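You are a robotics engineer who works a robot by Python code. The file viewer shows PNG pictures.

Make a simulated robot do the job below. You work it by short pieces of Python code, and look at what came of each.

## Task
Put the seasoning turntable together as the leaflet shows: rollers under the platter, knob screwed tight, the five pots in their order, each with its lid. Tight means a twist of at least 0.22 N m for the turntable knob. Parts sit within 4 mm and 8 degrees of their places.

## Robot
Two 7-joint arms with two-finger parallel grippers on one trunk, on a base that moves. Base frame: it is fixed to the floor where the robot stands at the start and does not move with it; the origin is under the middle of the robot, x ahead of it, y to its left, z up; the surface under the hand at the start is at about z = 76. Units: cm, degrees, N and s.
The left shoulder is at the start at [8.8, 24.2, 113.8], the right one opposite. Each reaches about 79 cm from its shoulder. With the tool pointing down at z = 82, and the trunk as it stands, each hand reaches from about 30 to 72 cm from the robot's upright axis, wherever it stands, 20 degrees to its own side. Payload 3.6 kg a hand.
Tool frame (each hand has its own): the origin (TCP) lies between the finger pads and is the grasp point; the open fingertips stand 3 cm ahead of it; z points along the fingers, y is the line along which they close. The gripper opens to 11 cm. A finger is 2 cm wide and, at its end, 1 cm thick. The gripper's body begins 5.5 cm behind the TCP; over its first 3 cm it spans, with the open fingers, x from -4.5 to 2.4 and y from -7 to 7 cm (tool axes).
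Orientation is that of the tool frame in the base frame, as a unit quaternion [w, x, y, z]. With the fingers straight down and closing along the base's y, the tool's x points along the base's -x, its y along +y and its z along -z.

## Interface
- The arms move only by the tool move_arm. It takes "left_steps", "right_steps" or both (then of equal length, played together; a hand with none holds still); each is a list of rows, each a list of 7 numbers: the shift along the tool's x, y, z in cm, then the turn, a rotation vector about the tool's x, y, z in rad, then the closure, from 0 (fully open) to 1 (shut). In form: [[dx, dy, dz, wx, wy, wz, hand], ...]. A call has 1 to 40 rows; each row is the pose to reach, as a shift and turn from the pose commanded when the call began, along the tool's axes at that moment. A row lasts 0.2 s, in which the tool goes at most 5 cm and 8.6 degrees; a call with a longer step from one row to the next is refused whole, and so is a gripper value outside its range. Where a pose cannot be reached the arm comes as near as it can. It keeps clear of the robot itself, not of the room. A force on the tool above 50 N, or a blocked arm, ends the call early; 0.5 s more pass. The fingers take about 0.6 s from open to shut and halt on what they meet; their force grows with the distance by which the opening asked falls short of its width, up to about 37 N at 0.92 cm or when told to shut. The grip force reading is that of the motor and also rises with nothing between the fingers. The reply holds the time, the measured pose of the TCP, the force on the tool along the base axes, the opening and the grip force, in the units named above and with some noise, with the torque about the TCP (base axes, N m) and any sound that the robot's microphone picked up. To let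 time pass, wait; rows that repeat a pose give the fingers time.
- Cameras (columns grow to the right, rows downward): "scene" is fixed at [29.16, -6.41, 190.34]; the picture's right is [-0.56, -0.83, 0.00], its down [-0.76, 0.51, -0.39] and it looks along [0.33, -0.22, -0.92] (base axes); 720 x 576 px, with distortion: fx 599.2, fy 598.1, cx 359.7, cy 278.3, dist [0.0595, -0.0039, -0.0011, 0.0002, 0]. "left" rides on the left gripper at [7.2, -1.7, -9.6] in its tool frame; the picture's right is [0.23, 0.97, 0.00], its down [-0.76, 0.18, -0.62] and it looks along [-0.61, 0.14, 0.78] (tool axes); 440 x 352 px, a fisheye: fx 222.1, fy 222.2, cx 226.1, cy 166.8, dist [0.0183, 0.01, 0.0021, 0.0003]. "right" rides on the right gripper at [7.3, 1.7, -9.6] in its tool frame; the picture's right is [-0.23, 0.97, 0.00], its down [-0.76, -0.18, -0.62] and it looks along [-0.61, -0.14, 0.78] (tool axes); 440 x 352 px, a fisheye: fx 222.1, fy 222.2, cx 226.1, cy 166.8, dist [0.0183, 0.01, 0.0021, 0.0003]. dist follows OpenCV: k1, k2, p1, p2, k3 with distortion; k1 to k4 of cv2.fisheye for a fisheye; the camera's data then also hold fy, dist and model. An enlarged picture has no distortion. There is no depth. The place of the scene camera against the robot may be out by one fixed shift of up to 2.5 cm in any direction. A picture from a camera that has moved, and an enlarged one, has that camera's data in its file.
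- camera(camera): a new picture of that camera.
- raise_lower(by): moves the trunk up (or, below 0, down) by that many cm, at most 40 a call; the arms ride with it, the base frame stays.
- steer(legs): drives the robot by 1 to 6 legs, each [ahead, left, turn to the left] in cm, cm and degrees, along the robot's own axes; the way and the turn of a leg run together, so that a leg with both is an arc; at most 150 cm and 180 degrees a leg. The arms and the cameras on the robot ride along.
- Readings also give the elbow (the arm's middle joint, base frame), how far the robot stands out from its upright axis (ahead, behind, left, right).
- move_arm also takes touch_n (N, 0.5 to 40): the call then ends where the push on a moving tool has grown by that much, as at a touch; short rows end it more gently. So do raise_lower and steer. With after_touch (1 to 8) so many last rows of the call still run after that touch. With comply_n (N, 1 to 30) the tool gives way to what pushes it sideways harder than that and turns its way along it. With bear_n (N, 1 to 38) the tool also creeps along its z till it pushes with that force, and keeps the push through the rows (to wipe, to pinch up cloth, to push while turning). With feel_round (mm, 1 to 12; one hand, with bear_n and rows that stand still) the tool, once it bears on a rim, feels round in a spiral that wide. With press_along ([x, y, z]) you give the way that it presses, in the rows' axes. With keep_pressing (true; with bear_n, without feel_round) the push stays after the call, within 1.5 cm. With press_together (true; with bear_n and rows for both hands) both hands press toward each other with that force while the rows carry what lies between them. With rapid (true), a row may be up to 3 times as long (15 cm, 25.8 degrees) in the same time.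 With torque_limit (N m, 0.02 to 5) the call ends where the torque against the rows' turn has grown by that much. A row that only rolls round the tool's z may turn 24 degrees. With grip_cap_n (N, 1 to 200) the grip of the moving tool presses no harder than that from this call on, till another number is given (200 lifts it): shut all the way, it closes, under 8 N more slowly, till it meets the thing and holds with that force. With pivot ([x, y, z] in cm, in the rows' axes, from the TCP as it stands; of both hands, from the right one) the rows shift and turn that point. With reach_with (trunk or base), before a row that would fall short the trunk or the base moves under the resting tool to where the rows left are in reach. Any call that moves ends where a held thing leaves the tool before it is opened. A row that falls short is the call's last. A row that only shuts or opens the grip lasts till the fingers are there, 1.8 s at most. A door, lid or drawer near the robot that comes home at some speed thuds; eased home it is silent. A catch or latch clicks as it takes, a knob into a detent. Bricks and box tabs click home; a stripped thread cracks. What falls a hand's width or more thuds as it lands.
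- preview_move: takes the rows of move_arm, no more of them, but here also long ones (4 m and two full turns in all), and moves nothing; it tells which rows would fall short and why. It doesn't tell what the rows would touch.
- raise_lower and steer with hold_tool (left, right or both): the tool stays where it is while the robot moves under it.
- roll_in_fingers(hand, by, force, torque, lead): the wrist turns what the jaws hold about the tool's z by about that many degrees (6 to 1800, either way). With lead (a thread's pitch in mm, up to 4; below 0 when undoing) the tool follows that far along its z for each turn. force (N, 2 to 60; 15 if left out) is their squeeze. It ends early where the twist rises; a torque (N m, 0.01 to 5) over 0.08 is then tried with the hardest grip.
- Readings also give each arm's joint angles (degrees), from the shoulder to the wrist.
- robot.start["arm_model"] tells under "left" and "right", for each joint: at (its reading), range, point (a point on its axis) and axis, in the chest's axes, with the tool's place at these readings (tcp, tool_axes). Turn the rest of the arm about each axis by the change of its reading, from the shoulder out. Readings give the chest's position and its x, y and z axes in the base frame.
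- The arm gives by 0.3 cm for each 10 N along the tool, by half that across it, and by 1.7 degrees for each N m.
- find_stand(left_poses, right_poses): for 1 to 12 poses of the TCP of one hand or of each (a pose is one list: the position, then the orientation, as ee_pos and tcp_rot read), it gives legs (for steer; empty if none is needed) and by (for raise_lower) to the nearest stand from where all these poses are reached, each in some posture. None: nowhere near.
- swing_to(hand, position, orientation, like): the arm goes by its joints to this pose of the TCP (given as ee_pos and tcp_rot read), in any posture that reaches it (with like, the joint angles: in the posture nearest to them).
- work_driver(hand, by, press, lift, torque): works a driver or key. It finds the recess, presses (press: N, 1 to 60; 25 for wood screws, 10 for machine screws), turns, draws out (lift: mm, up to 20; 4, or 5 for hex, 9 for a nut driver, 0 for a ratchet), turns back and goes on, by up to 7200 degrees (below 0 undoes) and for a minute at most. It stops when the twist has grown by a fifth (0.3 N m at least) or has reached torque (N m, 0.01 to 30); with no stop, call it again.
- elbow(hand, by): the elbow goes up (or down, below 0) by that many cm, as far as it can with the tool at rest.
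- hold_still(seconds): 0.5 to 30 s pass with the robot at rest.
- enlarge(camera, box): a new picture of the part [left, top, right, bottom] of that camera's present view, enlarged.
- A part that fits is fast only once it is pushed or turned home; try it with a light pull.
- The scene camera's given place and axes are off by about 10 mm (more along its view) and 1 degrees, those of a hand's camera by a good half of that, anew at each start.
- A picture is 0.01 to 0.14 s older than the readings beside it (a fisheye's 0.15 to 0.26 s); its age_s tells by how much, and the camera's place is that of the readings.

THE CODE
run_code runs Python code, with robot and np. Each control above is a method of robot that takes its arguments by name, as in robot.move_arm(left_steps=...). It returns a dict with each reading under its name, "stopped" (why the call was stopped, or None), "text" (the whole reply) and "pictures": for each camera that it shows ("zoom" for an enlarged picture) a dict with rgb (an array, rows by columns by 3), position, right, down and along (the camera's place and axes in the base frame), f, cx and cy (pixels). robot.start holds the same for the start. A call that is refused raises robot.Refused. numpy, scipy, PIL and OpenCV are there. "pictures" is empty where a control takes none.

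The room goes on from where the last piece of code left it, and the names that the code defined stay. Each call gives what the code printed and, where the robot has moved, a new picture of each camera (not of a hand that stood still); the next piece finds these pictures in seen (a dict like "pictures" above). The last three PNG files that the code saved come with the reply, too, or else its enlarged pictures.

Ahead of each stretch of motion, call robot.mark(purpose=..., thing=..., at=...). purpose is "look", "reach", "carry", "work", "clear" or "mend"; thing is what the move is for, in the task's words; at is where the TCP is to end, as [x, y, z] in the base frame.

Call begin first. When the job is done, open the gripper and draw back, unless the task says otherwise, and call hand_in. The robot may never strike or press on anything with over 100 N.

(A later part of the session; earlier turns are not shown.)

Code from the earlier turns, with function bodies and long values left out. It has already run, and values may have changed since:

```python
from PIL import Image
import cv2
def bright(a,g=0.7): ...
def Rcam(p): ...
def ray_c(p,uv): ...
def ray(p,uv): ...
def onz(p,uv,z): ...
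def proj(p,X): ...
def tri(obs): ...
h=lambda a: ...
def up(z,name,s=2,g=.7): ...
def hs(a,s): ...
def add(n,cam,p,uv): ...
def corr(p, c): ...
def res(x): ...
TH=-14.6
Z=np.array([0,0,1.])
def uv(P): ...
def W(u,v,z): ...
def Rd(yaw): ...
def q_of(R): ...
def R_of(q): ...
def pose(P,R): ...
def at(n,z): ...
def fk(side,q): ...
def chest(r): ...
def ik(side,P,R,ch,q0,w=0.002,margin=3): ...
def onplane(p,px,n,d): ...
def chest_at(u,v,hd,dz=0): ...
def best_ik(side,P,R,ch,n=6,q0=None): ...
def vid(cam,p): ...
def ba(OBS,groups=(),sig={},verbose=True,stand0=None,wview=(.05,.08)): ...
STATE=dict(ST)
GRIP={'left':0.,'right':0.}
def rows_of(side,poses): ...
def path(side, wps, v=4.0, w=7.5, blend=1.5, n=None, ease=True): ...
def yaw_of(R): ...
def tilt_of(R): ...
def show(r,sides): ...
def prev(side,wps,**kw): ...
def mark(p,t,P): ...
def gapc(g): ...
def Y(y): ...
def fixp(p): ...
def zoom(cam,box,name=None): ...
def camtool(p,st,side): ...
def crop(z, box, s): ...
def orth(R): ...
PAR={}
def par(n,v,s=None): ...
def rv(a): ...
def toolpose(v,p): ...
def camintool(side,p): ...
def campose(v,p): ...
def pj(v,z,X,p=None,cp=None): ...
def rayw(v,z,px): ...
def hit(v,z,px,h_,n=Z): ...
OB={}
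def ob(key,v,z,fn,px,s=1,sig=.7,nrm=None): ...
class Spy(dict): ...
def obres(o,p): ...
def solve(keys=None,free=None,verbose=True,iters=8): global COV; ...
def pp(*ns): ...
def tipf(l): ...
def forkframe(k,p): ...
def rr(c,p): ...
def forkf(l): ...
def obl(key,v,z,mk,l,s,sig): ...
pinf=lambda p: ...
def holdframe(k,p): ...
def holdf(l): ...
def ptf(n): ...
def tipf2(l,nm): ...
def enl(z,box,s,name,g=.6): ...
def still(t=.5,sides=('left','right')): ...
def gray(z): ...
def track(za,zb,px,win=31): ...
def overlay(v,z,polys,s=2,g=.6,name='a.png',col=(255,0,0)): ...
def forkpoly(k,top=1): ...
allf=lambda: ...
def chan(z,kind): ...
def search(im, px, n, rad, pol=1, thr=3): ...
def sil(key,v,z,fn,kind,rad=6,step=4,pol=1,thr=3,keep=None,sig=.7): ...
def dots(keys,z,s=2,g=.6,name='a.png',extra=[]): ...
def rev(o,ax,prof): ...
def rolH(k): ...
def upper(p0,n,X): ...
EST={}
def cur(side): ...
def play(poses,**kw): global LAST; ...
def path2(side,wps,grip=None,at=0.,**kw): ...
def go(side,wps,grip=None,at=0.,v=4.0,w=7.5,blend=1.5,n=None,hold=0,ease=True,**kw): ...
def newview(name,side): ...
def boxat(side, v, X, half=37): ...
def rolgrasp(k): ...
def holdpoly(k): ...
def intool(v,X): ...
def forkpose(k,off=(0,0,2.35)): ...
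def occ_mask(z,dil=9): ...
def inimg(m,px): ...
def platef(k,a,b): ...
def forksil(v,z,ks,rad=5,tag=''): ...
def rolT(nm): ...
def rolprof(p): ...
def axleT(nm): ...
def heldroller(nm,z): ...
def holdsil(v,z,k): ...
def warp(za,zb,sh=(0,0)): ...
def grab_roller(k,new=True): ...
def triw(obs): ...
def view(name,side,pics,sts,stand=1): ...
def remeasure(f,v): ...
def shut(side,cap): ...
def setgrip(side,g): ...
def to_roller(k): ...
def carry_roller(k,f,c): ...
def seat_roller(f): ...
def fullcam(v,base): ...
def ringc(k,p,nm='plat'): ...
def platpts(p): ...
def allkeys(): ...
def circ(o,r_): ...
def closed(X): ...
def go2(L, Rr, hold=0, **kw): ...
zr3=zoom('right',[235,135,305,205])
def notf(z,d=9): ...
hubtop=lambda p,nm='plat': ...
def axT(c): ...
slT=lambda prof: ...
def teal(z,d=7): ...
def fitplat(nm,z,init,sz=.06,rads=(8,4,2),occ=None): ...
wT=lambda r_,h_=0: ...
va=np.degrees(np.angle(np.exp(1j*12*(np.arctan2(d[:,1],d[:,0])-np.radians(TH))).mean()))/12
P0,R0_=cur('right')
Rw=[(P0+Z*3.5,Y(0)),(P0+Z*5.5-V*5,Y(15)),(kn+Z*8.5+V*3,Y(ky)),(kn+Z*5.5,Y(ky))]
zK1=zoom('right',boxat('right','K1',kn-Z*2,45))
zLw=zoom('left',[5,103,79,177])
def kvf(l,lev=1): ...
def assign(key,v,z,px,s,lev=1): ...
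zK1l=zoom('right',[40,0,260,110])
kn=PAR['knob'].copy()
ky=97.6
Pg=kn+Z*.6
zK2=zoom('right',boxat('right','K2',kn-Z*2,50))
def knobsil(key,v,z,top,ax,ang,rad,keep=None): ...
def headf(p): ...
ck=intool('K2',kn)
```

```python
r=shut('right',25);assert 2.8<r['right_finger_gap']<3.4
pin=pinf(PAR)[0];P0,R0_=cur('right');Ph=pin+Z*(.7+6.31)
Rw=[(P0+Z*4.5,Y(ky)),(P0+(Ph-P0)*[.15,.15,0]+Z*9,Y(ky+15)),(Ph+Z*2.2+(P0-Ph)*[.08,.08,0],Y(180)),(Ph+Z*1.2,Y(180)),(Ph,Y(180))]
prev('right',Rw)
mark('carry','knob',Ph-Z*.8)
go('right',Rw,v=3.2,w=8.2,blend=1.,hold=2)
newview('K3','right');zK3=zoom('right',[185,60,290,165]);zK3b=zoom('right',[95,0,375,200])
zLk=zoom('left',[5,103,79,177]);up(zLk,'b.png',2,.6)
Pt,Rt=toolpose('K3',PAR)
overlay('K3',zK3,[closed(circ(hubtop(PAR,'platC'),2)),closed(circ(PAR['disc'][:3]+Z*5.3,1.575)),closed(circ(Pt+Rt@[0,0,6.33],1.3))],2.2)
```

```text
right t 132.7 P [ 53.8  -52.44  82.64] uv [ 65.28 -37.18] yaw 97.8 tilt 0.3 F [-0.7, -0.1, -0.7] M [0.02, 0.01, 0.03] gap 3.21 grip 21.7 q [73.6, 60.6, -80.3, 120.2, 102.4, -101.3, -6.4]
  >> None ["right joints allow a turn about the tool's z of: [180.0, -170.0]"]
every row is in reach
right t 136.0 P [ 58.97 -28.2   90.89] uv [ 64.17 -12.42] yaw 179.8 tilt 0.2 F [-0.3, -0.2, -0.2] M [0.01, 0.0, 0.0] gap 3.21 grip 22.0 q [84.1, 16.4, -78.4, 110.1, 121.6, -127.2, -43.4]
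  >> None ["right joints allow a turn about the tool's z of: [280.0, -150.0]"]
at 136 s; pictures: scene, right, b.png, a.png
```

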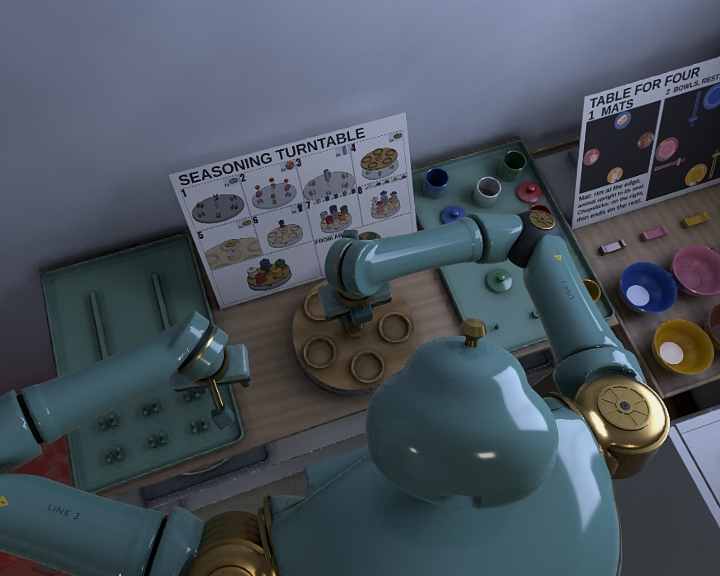

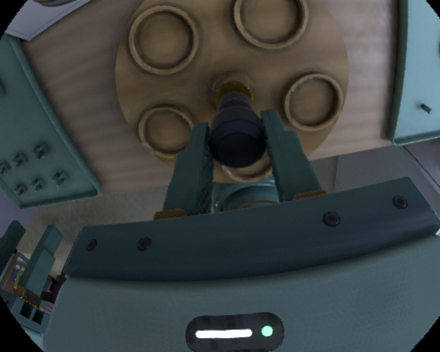

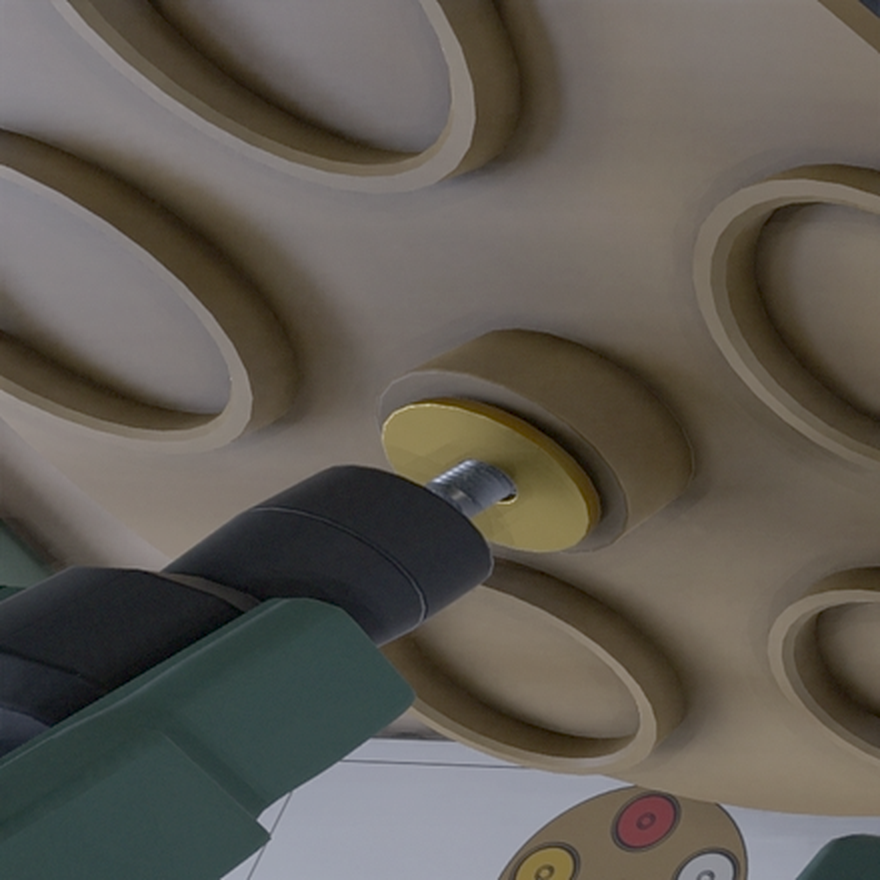

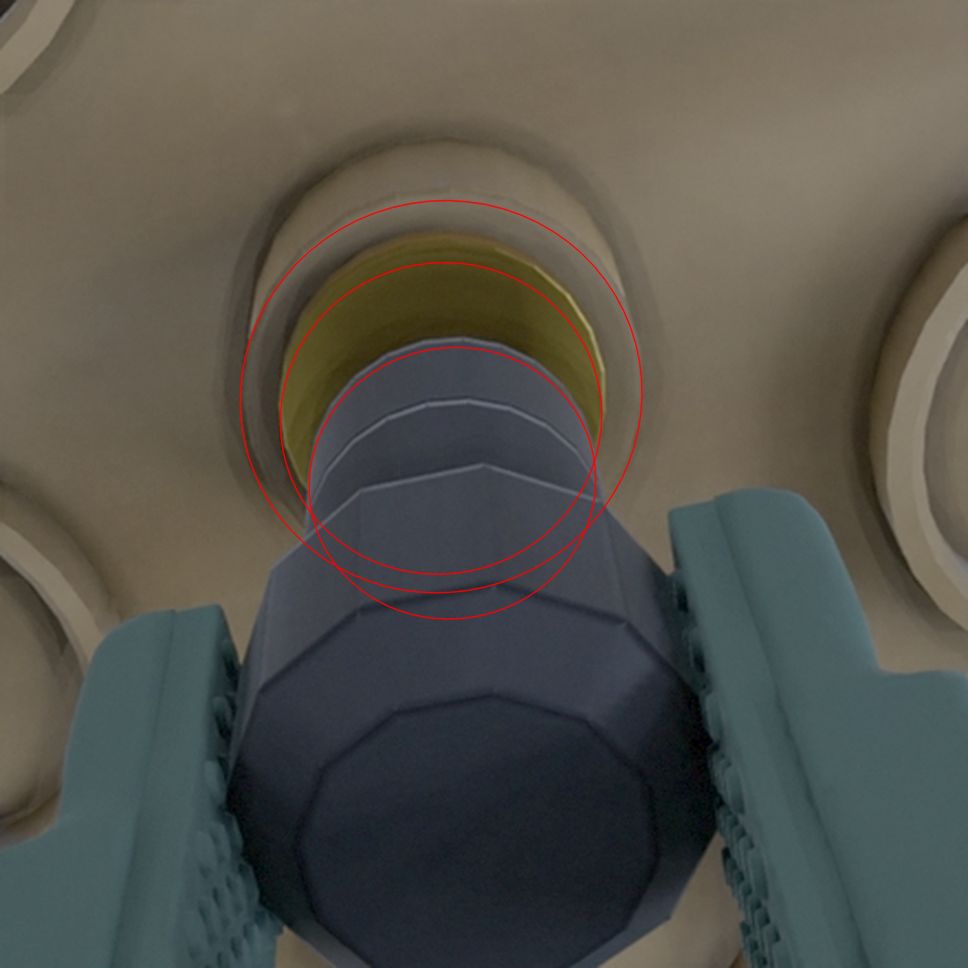

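```python
def viewfix(v,z,nm,ks_=range(5),occ=None,rads=(6,3)):
    tm=teal(z,5) if occ is None else occ
    for rad in rads:
        ks=[]
        for k in ks_:
            if sil('rg%s%d'%(v,k),v,z,lambda p,k=k:circ(ringc(k,p,nm),p['ring'][0]),'gray',rad,4,thr=1.5,keep=lambda p0,n,X:~inimg(tm,p0)): ks.append('rg%s%d'%(v,k))
        solve(ks,['v_'+v],verbose=False)
    print(v,PAR['v_'+v],[round(float(np.std(obres(OB[k],PAR))),1) for k in ks]);return ks
a=zK3b['rgb'].astype(int);occ=teal(zK3b,5)|(cv2.dilate(((a[...,2]-a[...,0])>3).astype(np.uint8),np.ones((5,5),np.uint8))>0)
ks=viewfix('K3',zK3b,'platC',occ=occ)
par('hk',[0,0,6.33],[.2,.2,.04])
for rad in(8,3):
    sil('hk1s','right',zK3,lambda p:rev(p['hk'],Z,[(p['kb'][0],0)]),'blue',rad,3,keep=lambda p0,n,X:n[:,1]<-.15);solve(['hk1s'],['hk'])
print('knob bottom',PAR['hk'],'pin',intool('K3',pinf(PAR)[0]))
dots(ks,zK3b,2.2,name='b.png');dots(['hk1s'],zK3,2.2,extra=[('K3',closed(circ(hubtop(PAR,'platC'),2))),('K3',closed(circ(PAR['disc'][:3]+Z*5.3,1.575)))])
```

```text
K3 [-0.08  0.05  0.12  0.03 -0.01 -0.05] [1.5, 0.2, 0.1, 0.1, 0.3]
rms>1.5: {}
rms>1.5: {}
knob bottom [0.09 0.02 6.34] pin [ 0.02 -0.05  7.05]
at 136 s; pictures: b.png, a.png
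```

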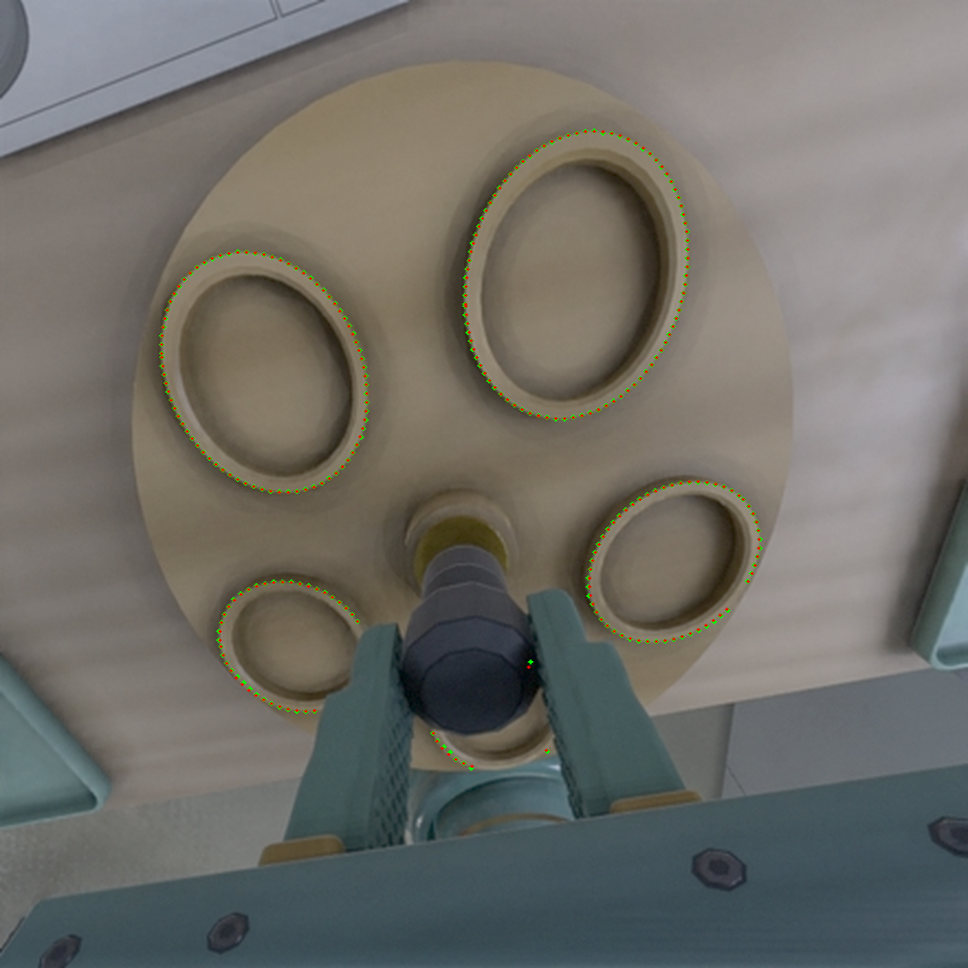

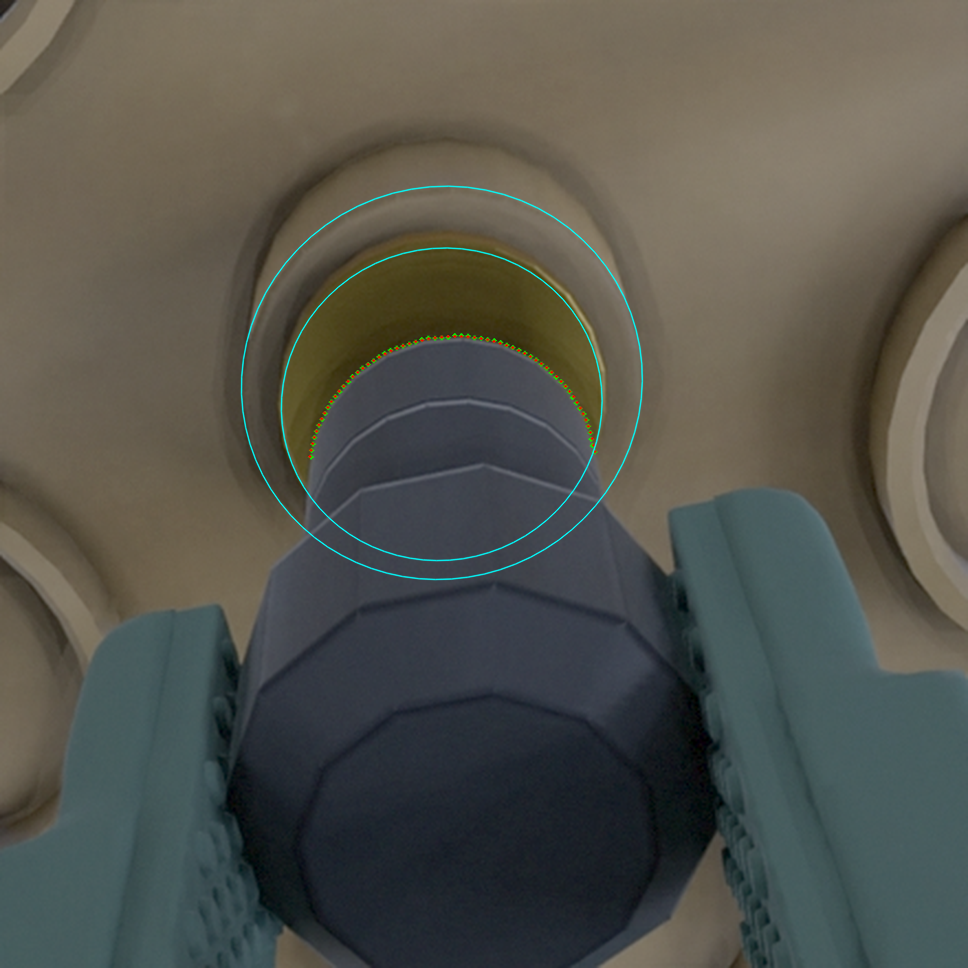

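```python
P0,R0_=cur('right');Rk=Y(180);Pa=pinf(PAR)[0]-Rk@np.array([.07,.01,6.34])+Z*.6;Pt=Pa-Z*1.8
mark('carry','knob',Pa-Z*.9)
p=[(Pa,Rk,1.)]+[(Pa+(Pt-Pa)*s,Rk,1.) for s in np.linspace(0,1,10)[1:]]
r=play({'right':p},touch_n=4)
print('bottom below pin top by',pinf(PAR)[0][2]-(cur('right')[0][2]-6.34))
zLk2=zoom('left',[15,113,65,163]);up(zLk2,'b.png',2,.6)
```

```text
right t 138.2 P [ 58.82 -28.02  89.82] uv [ 63.98 -12.29] yaw 180.1 tilt 0.3 F [0.3, -1.4, -1.0] M [-0.01, -0.06, 0.0] gap 3.21 grip 22.1 q [81.4, 16.1, -77.9, 109.9, 119.6, -128.2, -43.9]
  >> stopped in row 9 (right hand): the force on the tool changed by as much as was asked; the commanded pose now lies on the row's line, as far along as the tool got ["right joints allow a turn about the tool's z of: [280.0, -150.0]", "stopped in row 9 (right hand): the force on the tool changed by as much as was asked; the commanded pose now lies on the row's line, as far along as the tool got"]
bottom below pin top by 0.5032754244077466
at 138 s; pictures: scene, right, b.png
```

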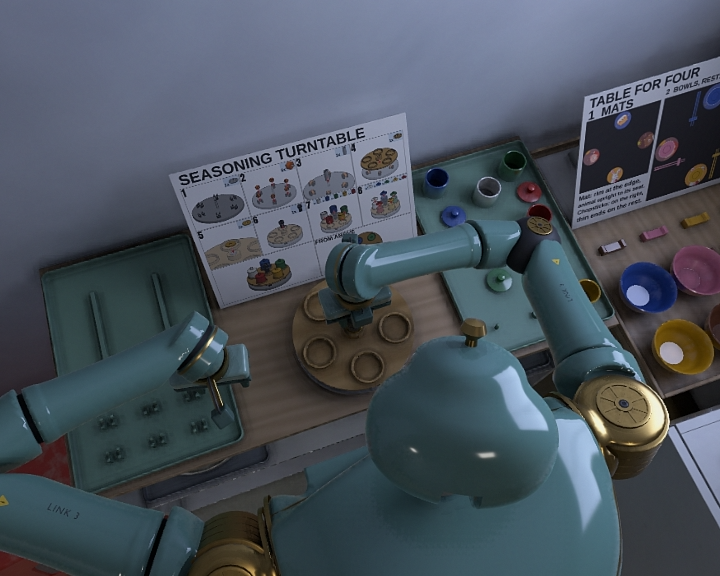

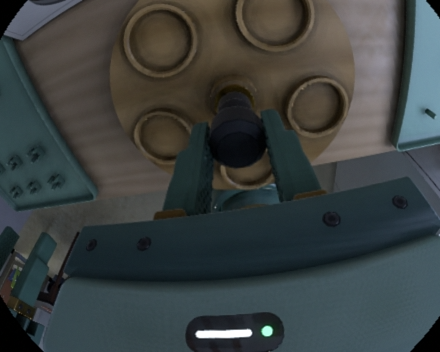

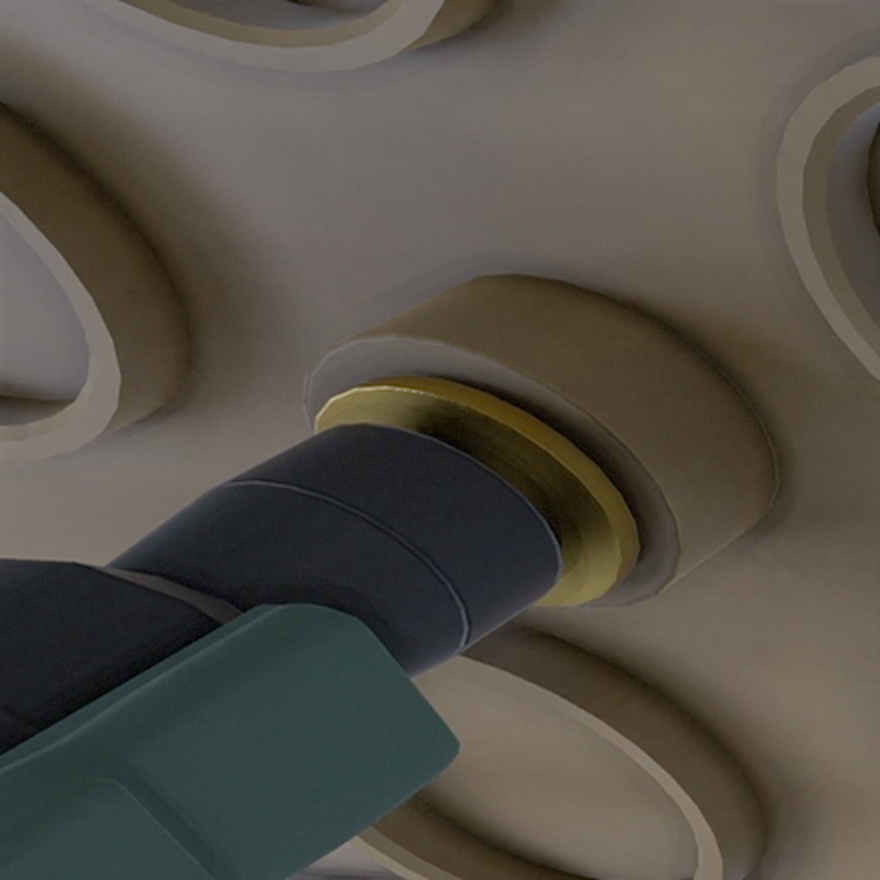

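```python
mark('work','turntable knob',cur('right')[0]-Z*.5)
def roll(side,deg,step=21,g=1.,**kw):
    n=int(np.ceil(abs(deg)/step));rows=[[0,0,0,0,0,float(np.radians(deg*(i+1)/n)),g] for i in range(n)]
    r=robot.move_arm(**{side+'_steps':rows},**kw);STATE.update(r);EST.pop(side,None);GRIP[side]=g;show(r,[side]);return r
r=roll('right',210,bear_n=6,torque_limit=.25,pivot=[.06,.01,0])
zLk3=zoom('left',[15,113,65,163]);up(zLk3,'b.png',2,.6)
```

```text
right t 140.7 P [ 58.96 -28.15  89.64] uv [ 64.15 -12.38] yaw -30.2 tilt 0.2 F [1.2, -2.0, 6.2] M [-0.17, 0.15, 0.06] gap 3.21 grip 21.3 q [112.1, 14.2, -110.1, 109.8, 118.2, -83.2, 147.5]
  >> None ["right joints allow a turn about the tool's z of: [70.0, -350.0]"]
at 141 s; pictures: scene, right, b.png
```

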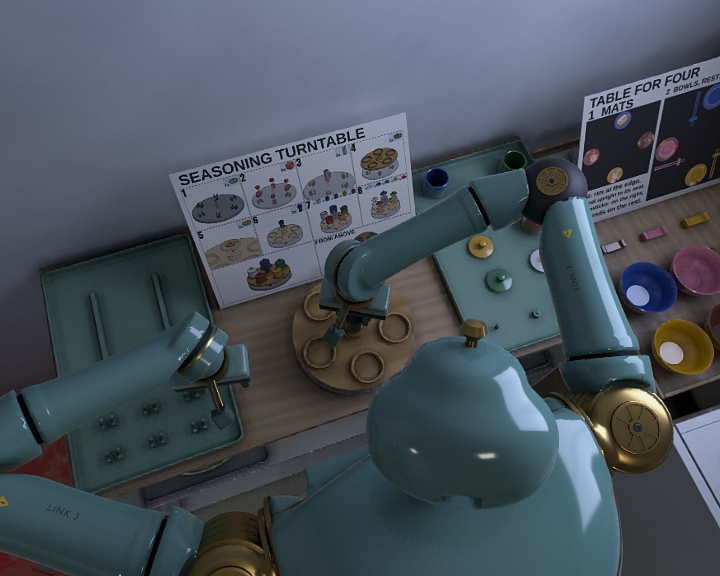

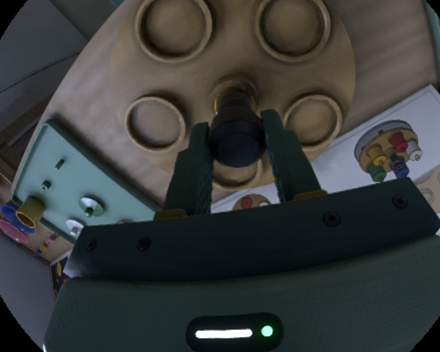

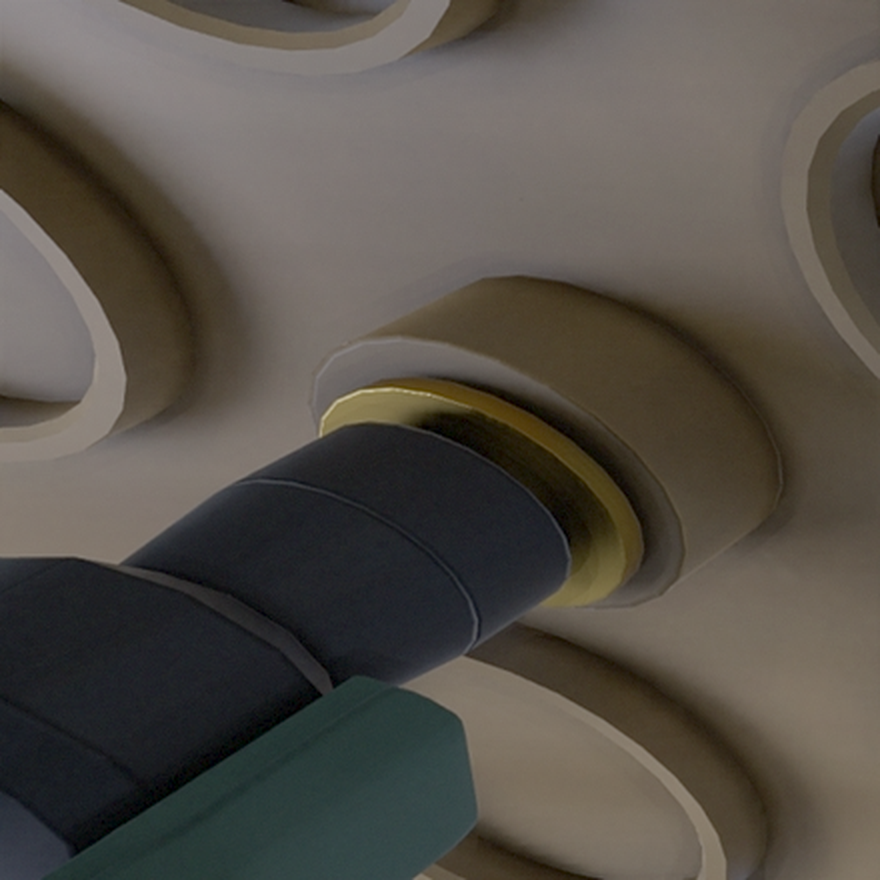

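```python
zLf=zoom('left',[60,30,150,180]);zS6=zoom('scene',[280,320,400,410]);up(zS6,'c.png',1.4,.6)
r=robot.roll_in_fingers(hand='right',by=1800,force=15,torque=0.08,lead=1.25)
STATE.update(r);EST.pop('right',None);show(r,['right'])
zLk4=zoom('left',[15,113,65,163]);up(zLk4,'b.png',2,.6)
```

```text
right t 198.9 P [ 59.03 -28.05  89.37] uv [ 64.19 -12.26] yaw -80.7 tilt 0.4 F [-0.1, -0.3, -0.3] M [0.01, 0.02, 0.01] gap 4.9 grip 0.0 q [137.5, -3.5, -138.1, 109.7, 135.7, -43.9, 171.7]
  >> None ['fingers rolled: 950.0', 'strokes: 6']
at 199 s; pictures: scene, right, c.png, b.png
```

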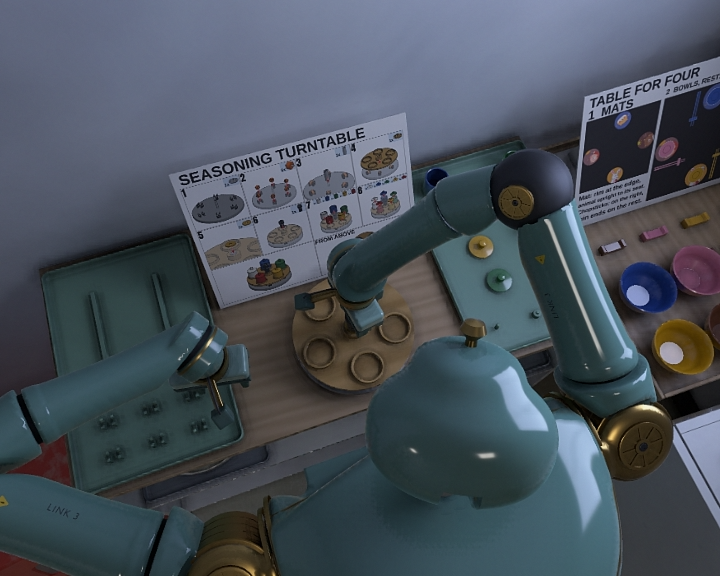

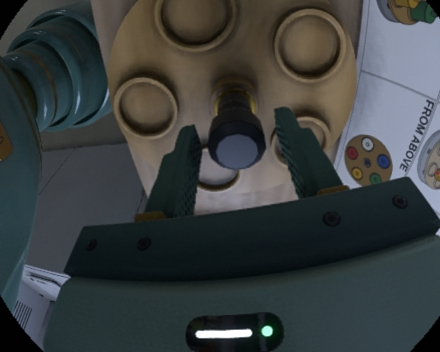

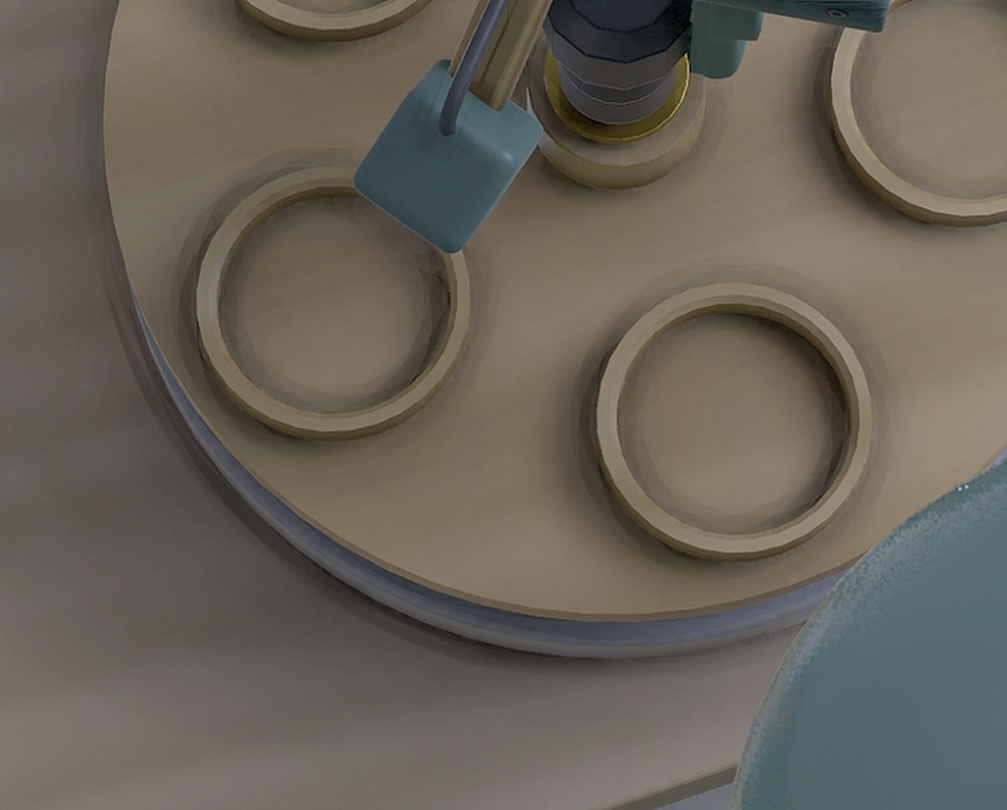

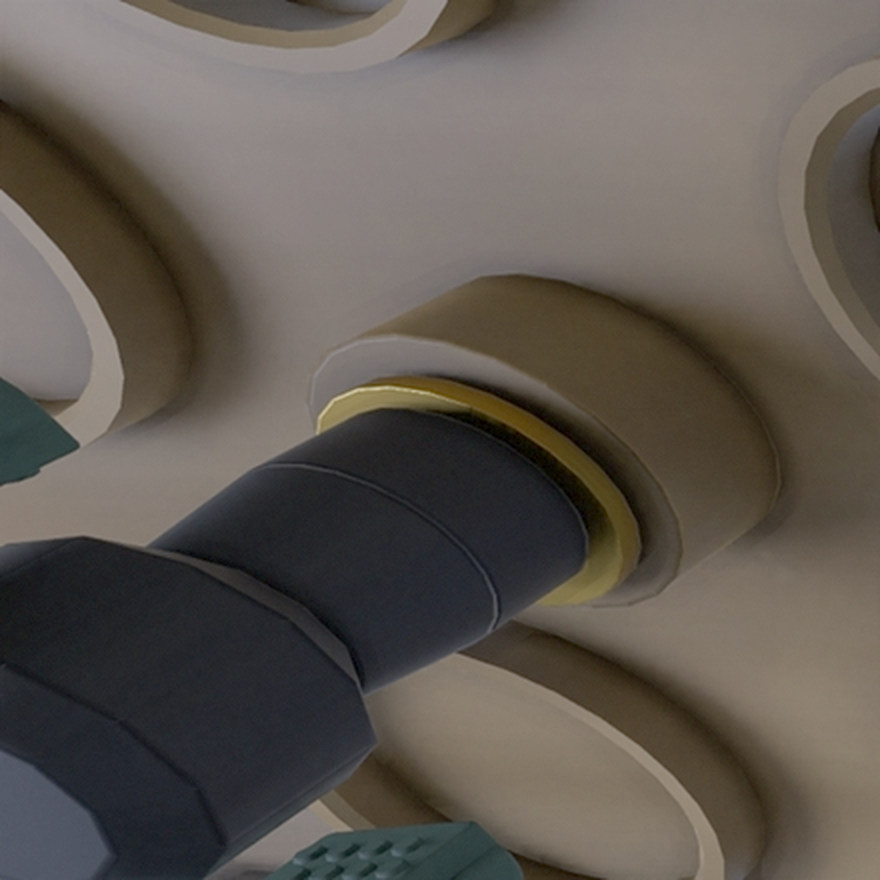

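```python
GRIP['right']=gapc(4.9)
r=robot.roll_in_fingers(hand='right',by=900,force=15,torque=0.08,lead=1.25)
STATE.update(r);show(r,['right'])
zLk5=zoom('left',[15,113,65,163]);up(zLk5,'b.png',2,.6)
zLf2=zoom('left',[60,30,150,180]);Image.fromarray(bright(np.hstack([zLf['rgb'],zLf2['rgb']]),.5)).resize((1320,660),Image.LANCZOS).save('c.png')
```

```text
right t 232.0 P [ 58.91 -28.05  89.28] uv [ 64.08 -12.29] yaw 105.6 tilt 0.6 F [0.5, 0.5, 0.2] M [0.03, 0.01, 0.0] gap 4.9 grip 0.1 q [108.8, 14.6, -107.4, 109.4, 117.5, -87.6, 13.9]
  >> the twist at the wrist rose to the torque asked for ['fingers rolled: 208.0', 'strokes: 4', 'stopped: the twist at the wrist rose to the torque asked for']
at 232 s; pictures: scene, right, b.png, c.png
```

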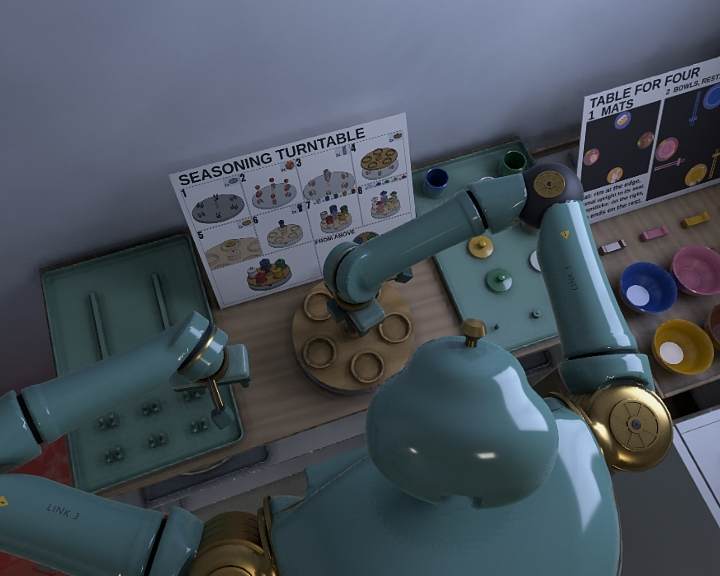

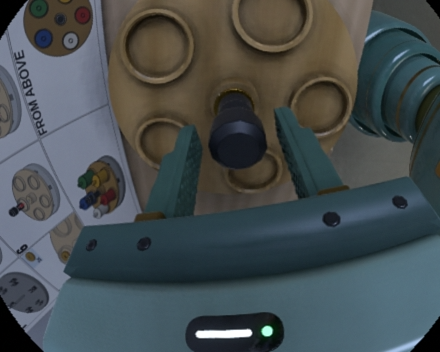

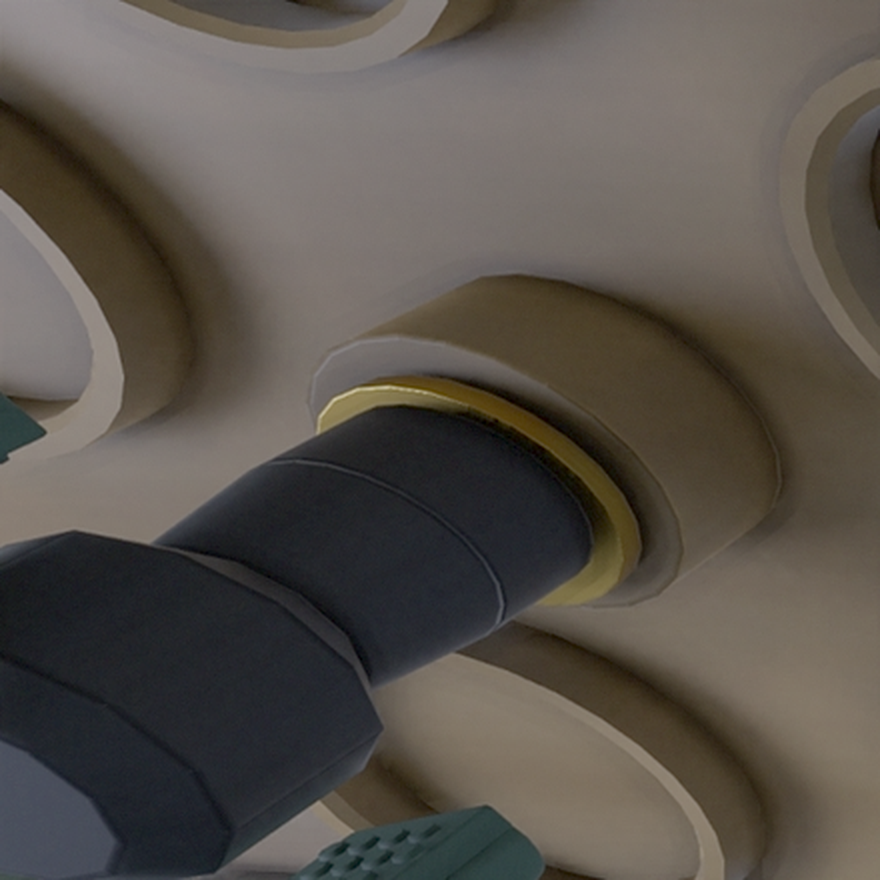

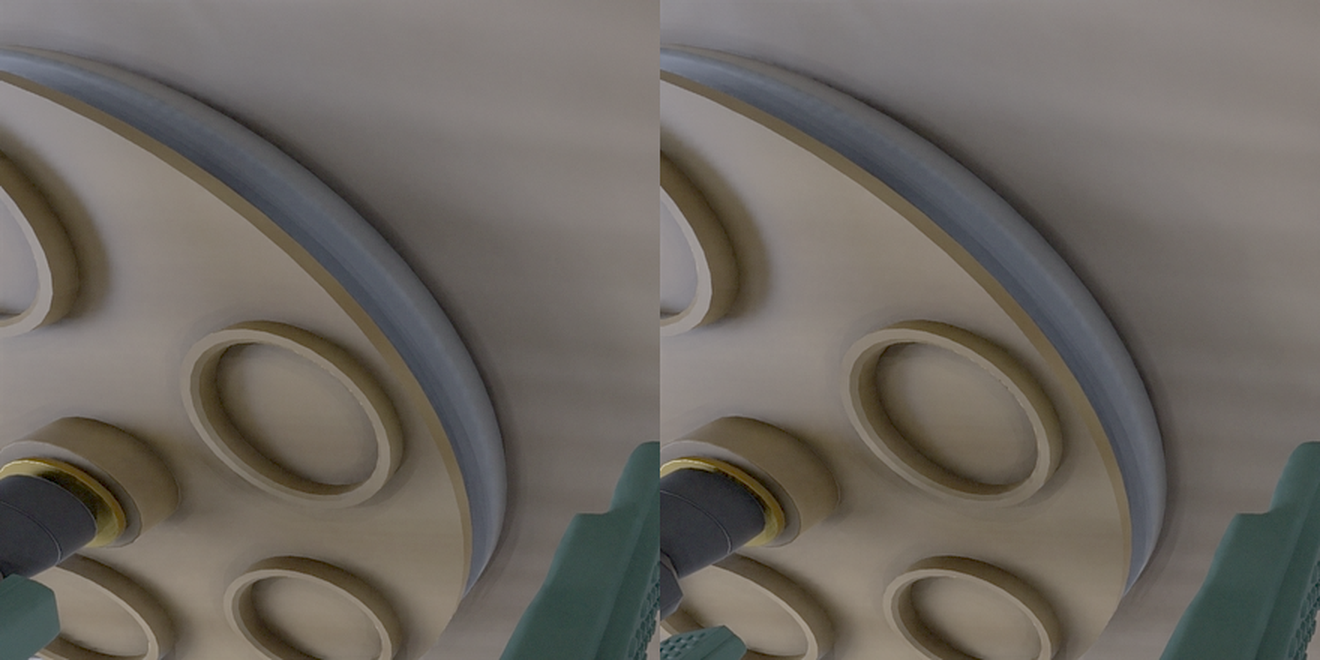

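```python
newview('K5','right');zK5=zoom('right',[187,80,287,180]);zK5b=zoom('right',[95,0,375,200])
a=zK5b['rgb'].astype(int);occ=teal(zK5b,5)|(cv2.dilate(((a[...,2]-a[...,0])>3).astype(np.uint8),np.ones((5,5),np.uint8))>0)
ks=viewfix('K5',zK5b,'platC',occ=occ)
c=PAR['disc'][:3]
overlay('K5',zK5,[closed(circ(c+Z*5.33,1.575)),closed(circ(c+Z*5.33,1.3)),closed(circ(c+Z*(5.33+5.78-.39),1.692))],2.2)
newview('Lq','left')
par('wq',np.r_[c[:2],82.95],[.3,.3,.01]);par('gapk',[0.,0,0],[1,.03,.03])
for rad in(12,4):
    sil('wq1s','Lq',zLk5,lambda p:circ(p['wq'],1.575),'gray',rad,4,pol=1,keep=lambda p0,n,X:(n@[.8,-.6]>-.3));solve(['wq1s'],['wq'],verbose=False)
    sil('wq2s','Lq',zLk5,lambda p:circ(p['wq']+[p['gapk'][1],p['gapk'][2],p['gapk'][0]],1.3),'blue',rad,4,keep=lambda p0,n,X:(n@[.8,-.6]>.1));solve(['wq2s'],['gapk'],verbose=False)
print(PAR['wq'],PAR['gapk']);dots(['wq1s','wq2s'],zLk5,2,name='b.png')
for k in('wq1s','wq2s'): OB.pop(k,None)
```

```text
K5 [-0.02 -0.06  0.03  0.    0.02  0.04] [0.3, 0.1, 0.1, 0.2, 0.4]
[ 58.84 -27.85  82.95] [0.12 0.04 0.01]
at 232 s; pictures: a.png, b.png
```

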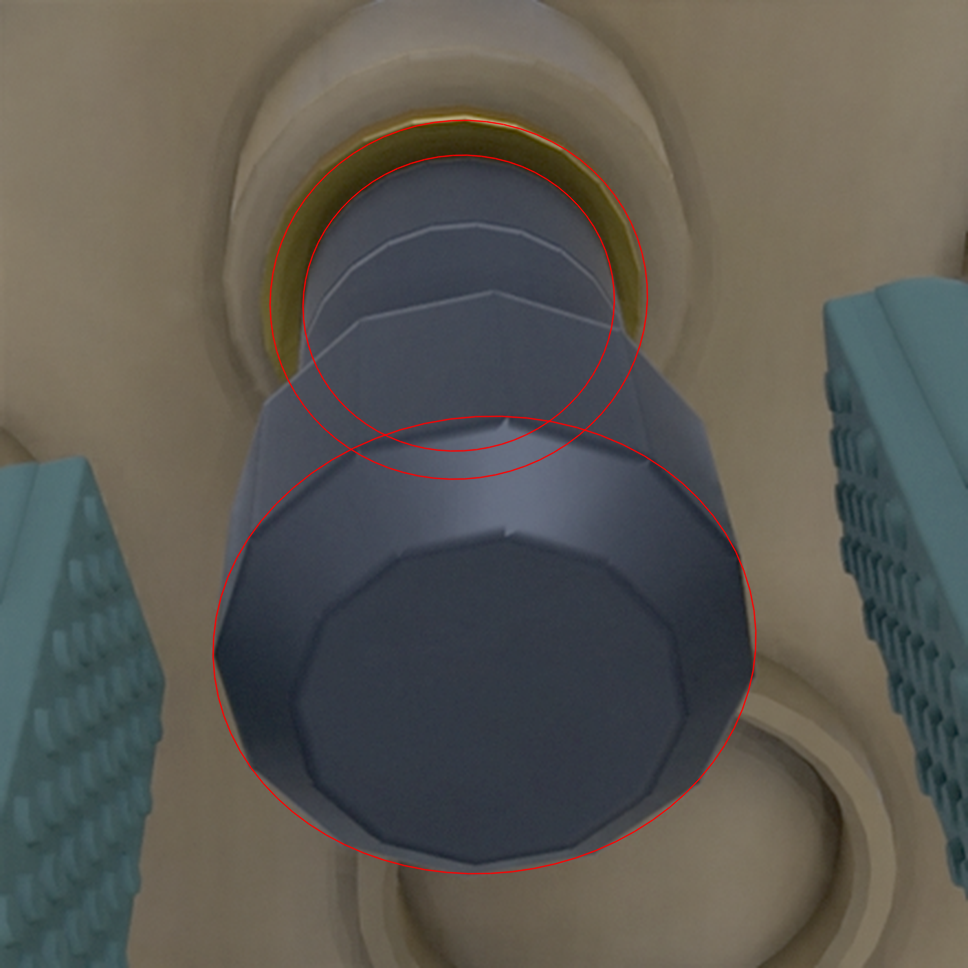

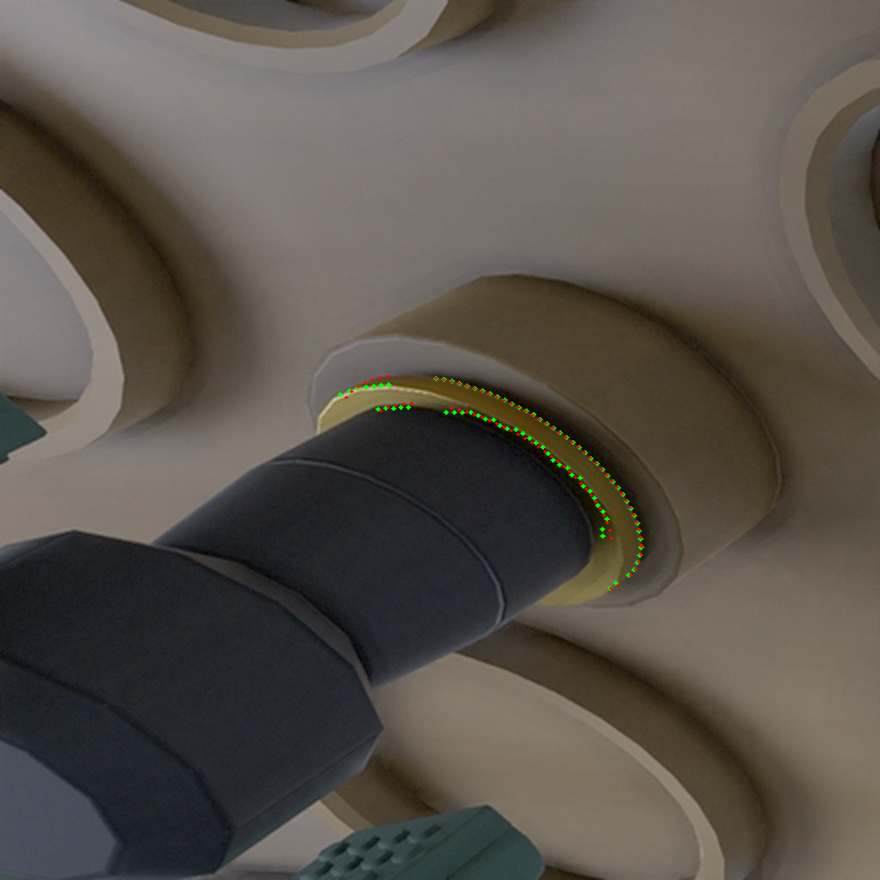

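```python
mark('work','turntable knob',cur('right')[0])
r=shut('right',200)
r=roll('right',75,step=2.5,bear_n=14,torque_limit=.3)
r=still(.6,['right'])
zS7=zoom('scene',[280,255,430,400]);fitplat('platD',zS7,PAR['platC'].copy(),.02)
```

```text
right t 233.0 P [ 58.89 -28.04  89.33] uv [ 64.06 -12.29] yaw 105.6 tilt 0.5 F [-1.5, 0.2, 0.4] M [0.02, -0.11, 0.02] gap 3.17 grip 36.6 q [108.8, 14.5, -107.4, 109.3, 117.5, -87.5, 13.8]
  >> None ["right joints allow a turn about the tool's z of: [200.0, -220.0]"]
right t 241.7 P [ 58.9  -27.93  89.31] uv [ 64.04 -12.18] yaw 47.7 tilt 0.6 F [-2.3, -0.7, 0.8] M [0.04, 0.06, -0.23] gap 3.17 grip 37.0 q [116.1, 11.7, -115.2, 109.1, 119.4, -77.1, 66.6]
  >> stopped in row 25 (right hand): the torque grew by the amount asked; the commanded pose is now the measured one ["right joints allow a turn about the tool's z of: [150.0, -280.0]", 'stopped in row 25 (right hand): the torque grew by the amount asked; the commanded pose is now the measured one']
right t 242.3 P [ 58.9  -27.93  89.31] uv [ 64.04 -12.18] yaw 48.1 tilt 0.6 F [-1.2, -0.5, 0.8] M [-0.02, -0.01, -0.07] gap 3.17 grip 37.0 q [116.1, 11.7, -115.2, 109.1, 119.4, -77.1, 66.4]
platD [58.92, -28.072, 80.757, 165.692] +- [0.01, 0.01, 0.02, 0.04]
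off pin (uv) [ 0.03 -0.  ]
at 242 s; pictures: scene, right, b.png
```

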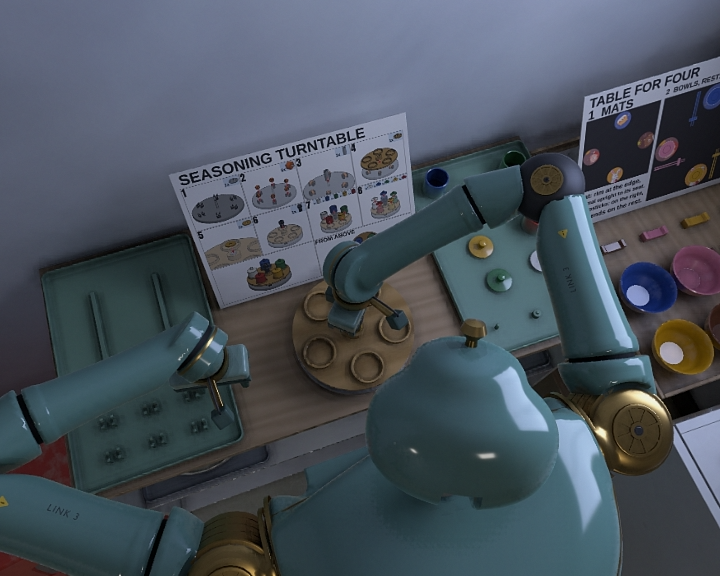

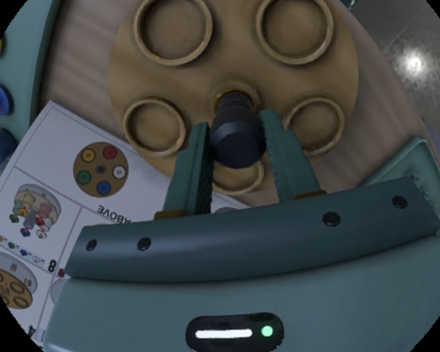

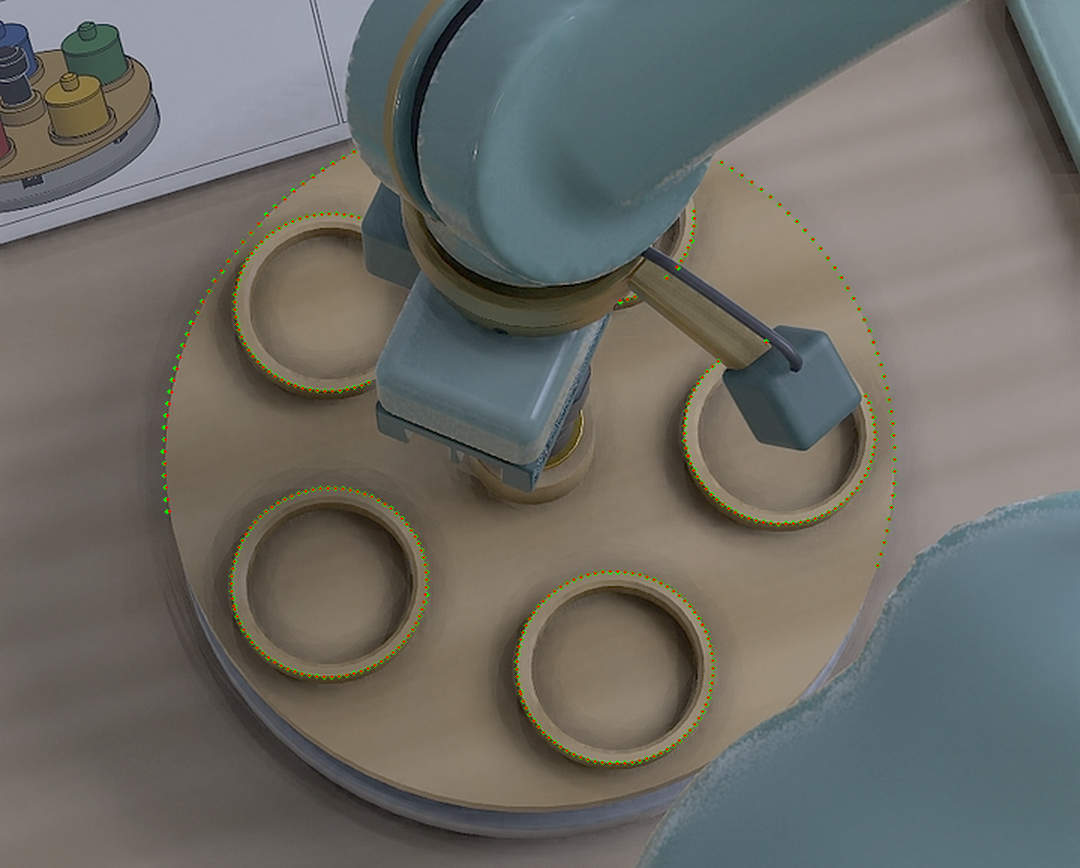

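```python
rows=[[0,0,0,0,0,float(np.radians(a)),1.] for a in (1.5,3,4.5,6,6,6,6)]
r=robot.move_arm(right_steps=rows,torque_limit=.5);STATE.update(r);show(r,['right'])
zK6=zoom('right',[187,80,287,180]);up(zK6,'a.png',2,.6)
```

```text
right t 244.5 P [ 58.91 -27.93  89.31] uv [ 64.05 -12.18] yaw 42.3 tilt 0.6 F [0.8, -1.4, -0.3] M [0.0, -0.03, 0.13] gap 3.17 grip 36.6 q [116.9, 11.3, -116.0, 109.1, 119.7, -75.9, 71.7]
  >> None ["right joints allow a turn about the tool's z of: [140.0, -280.0]"]
at 245 s; pictures: scene, right, a.png
```

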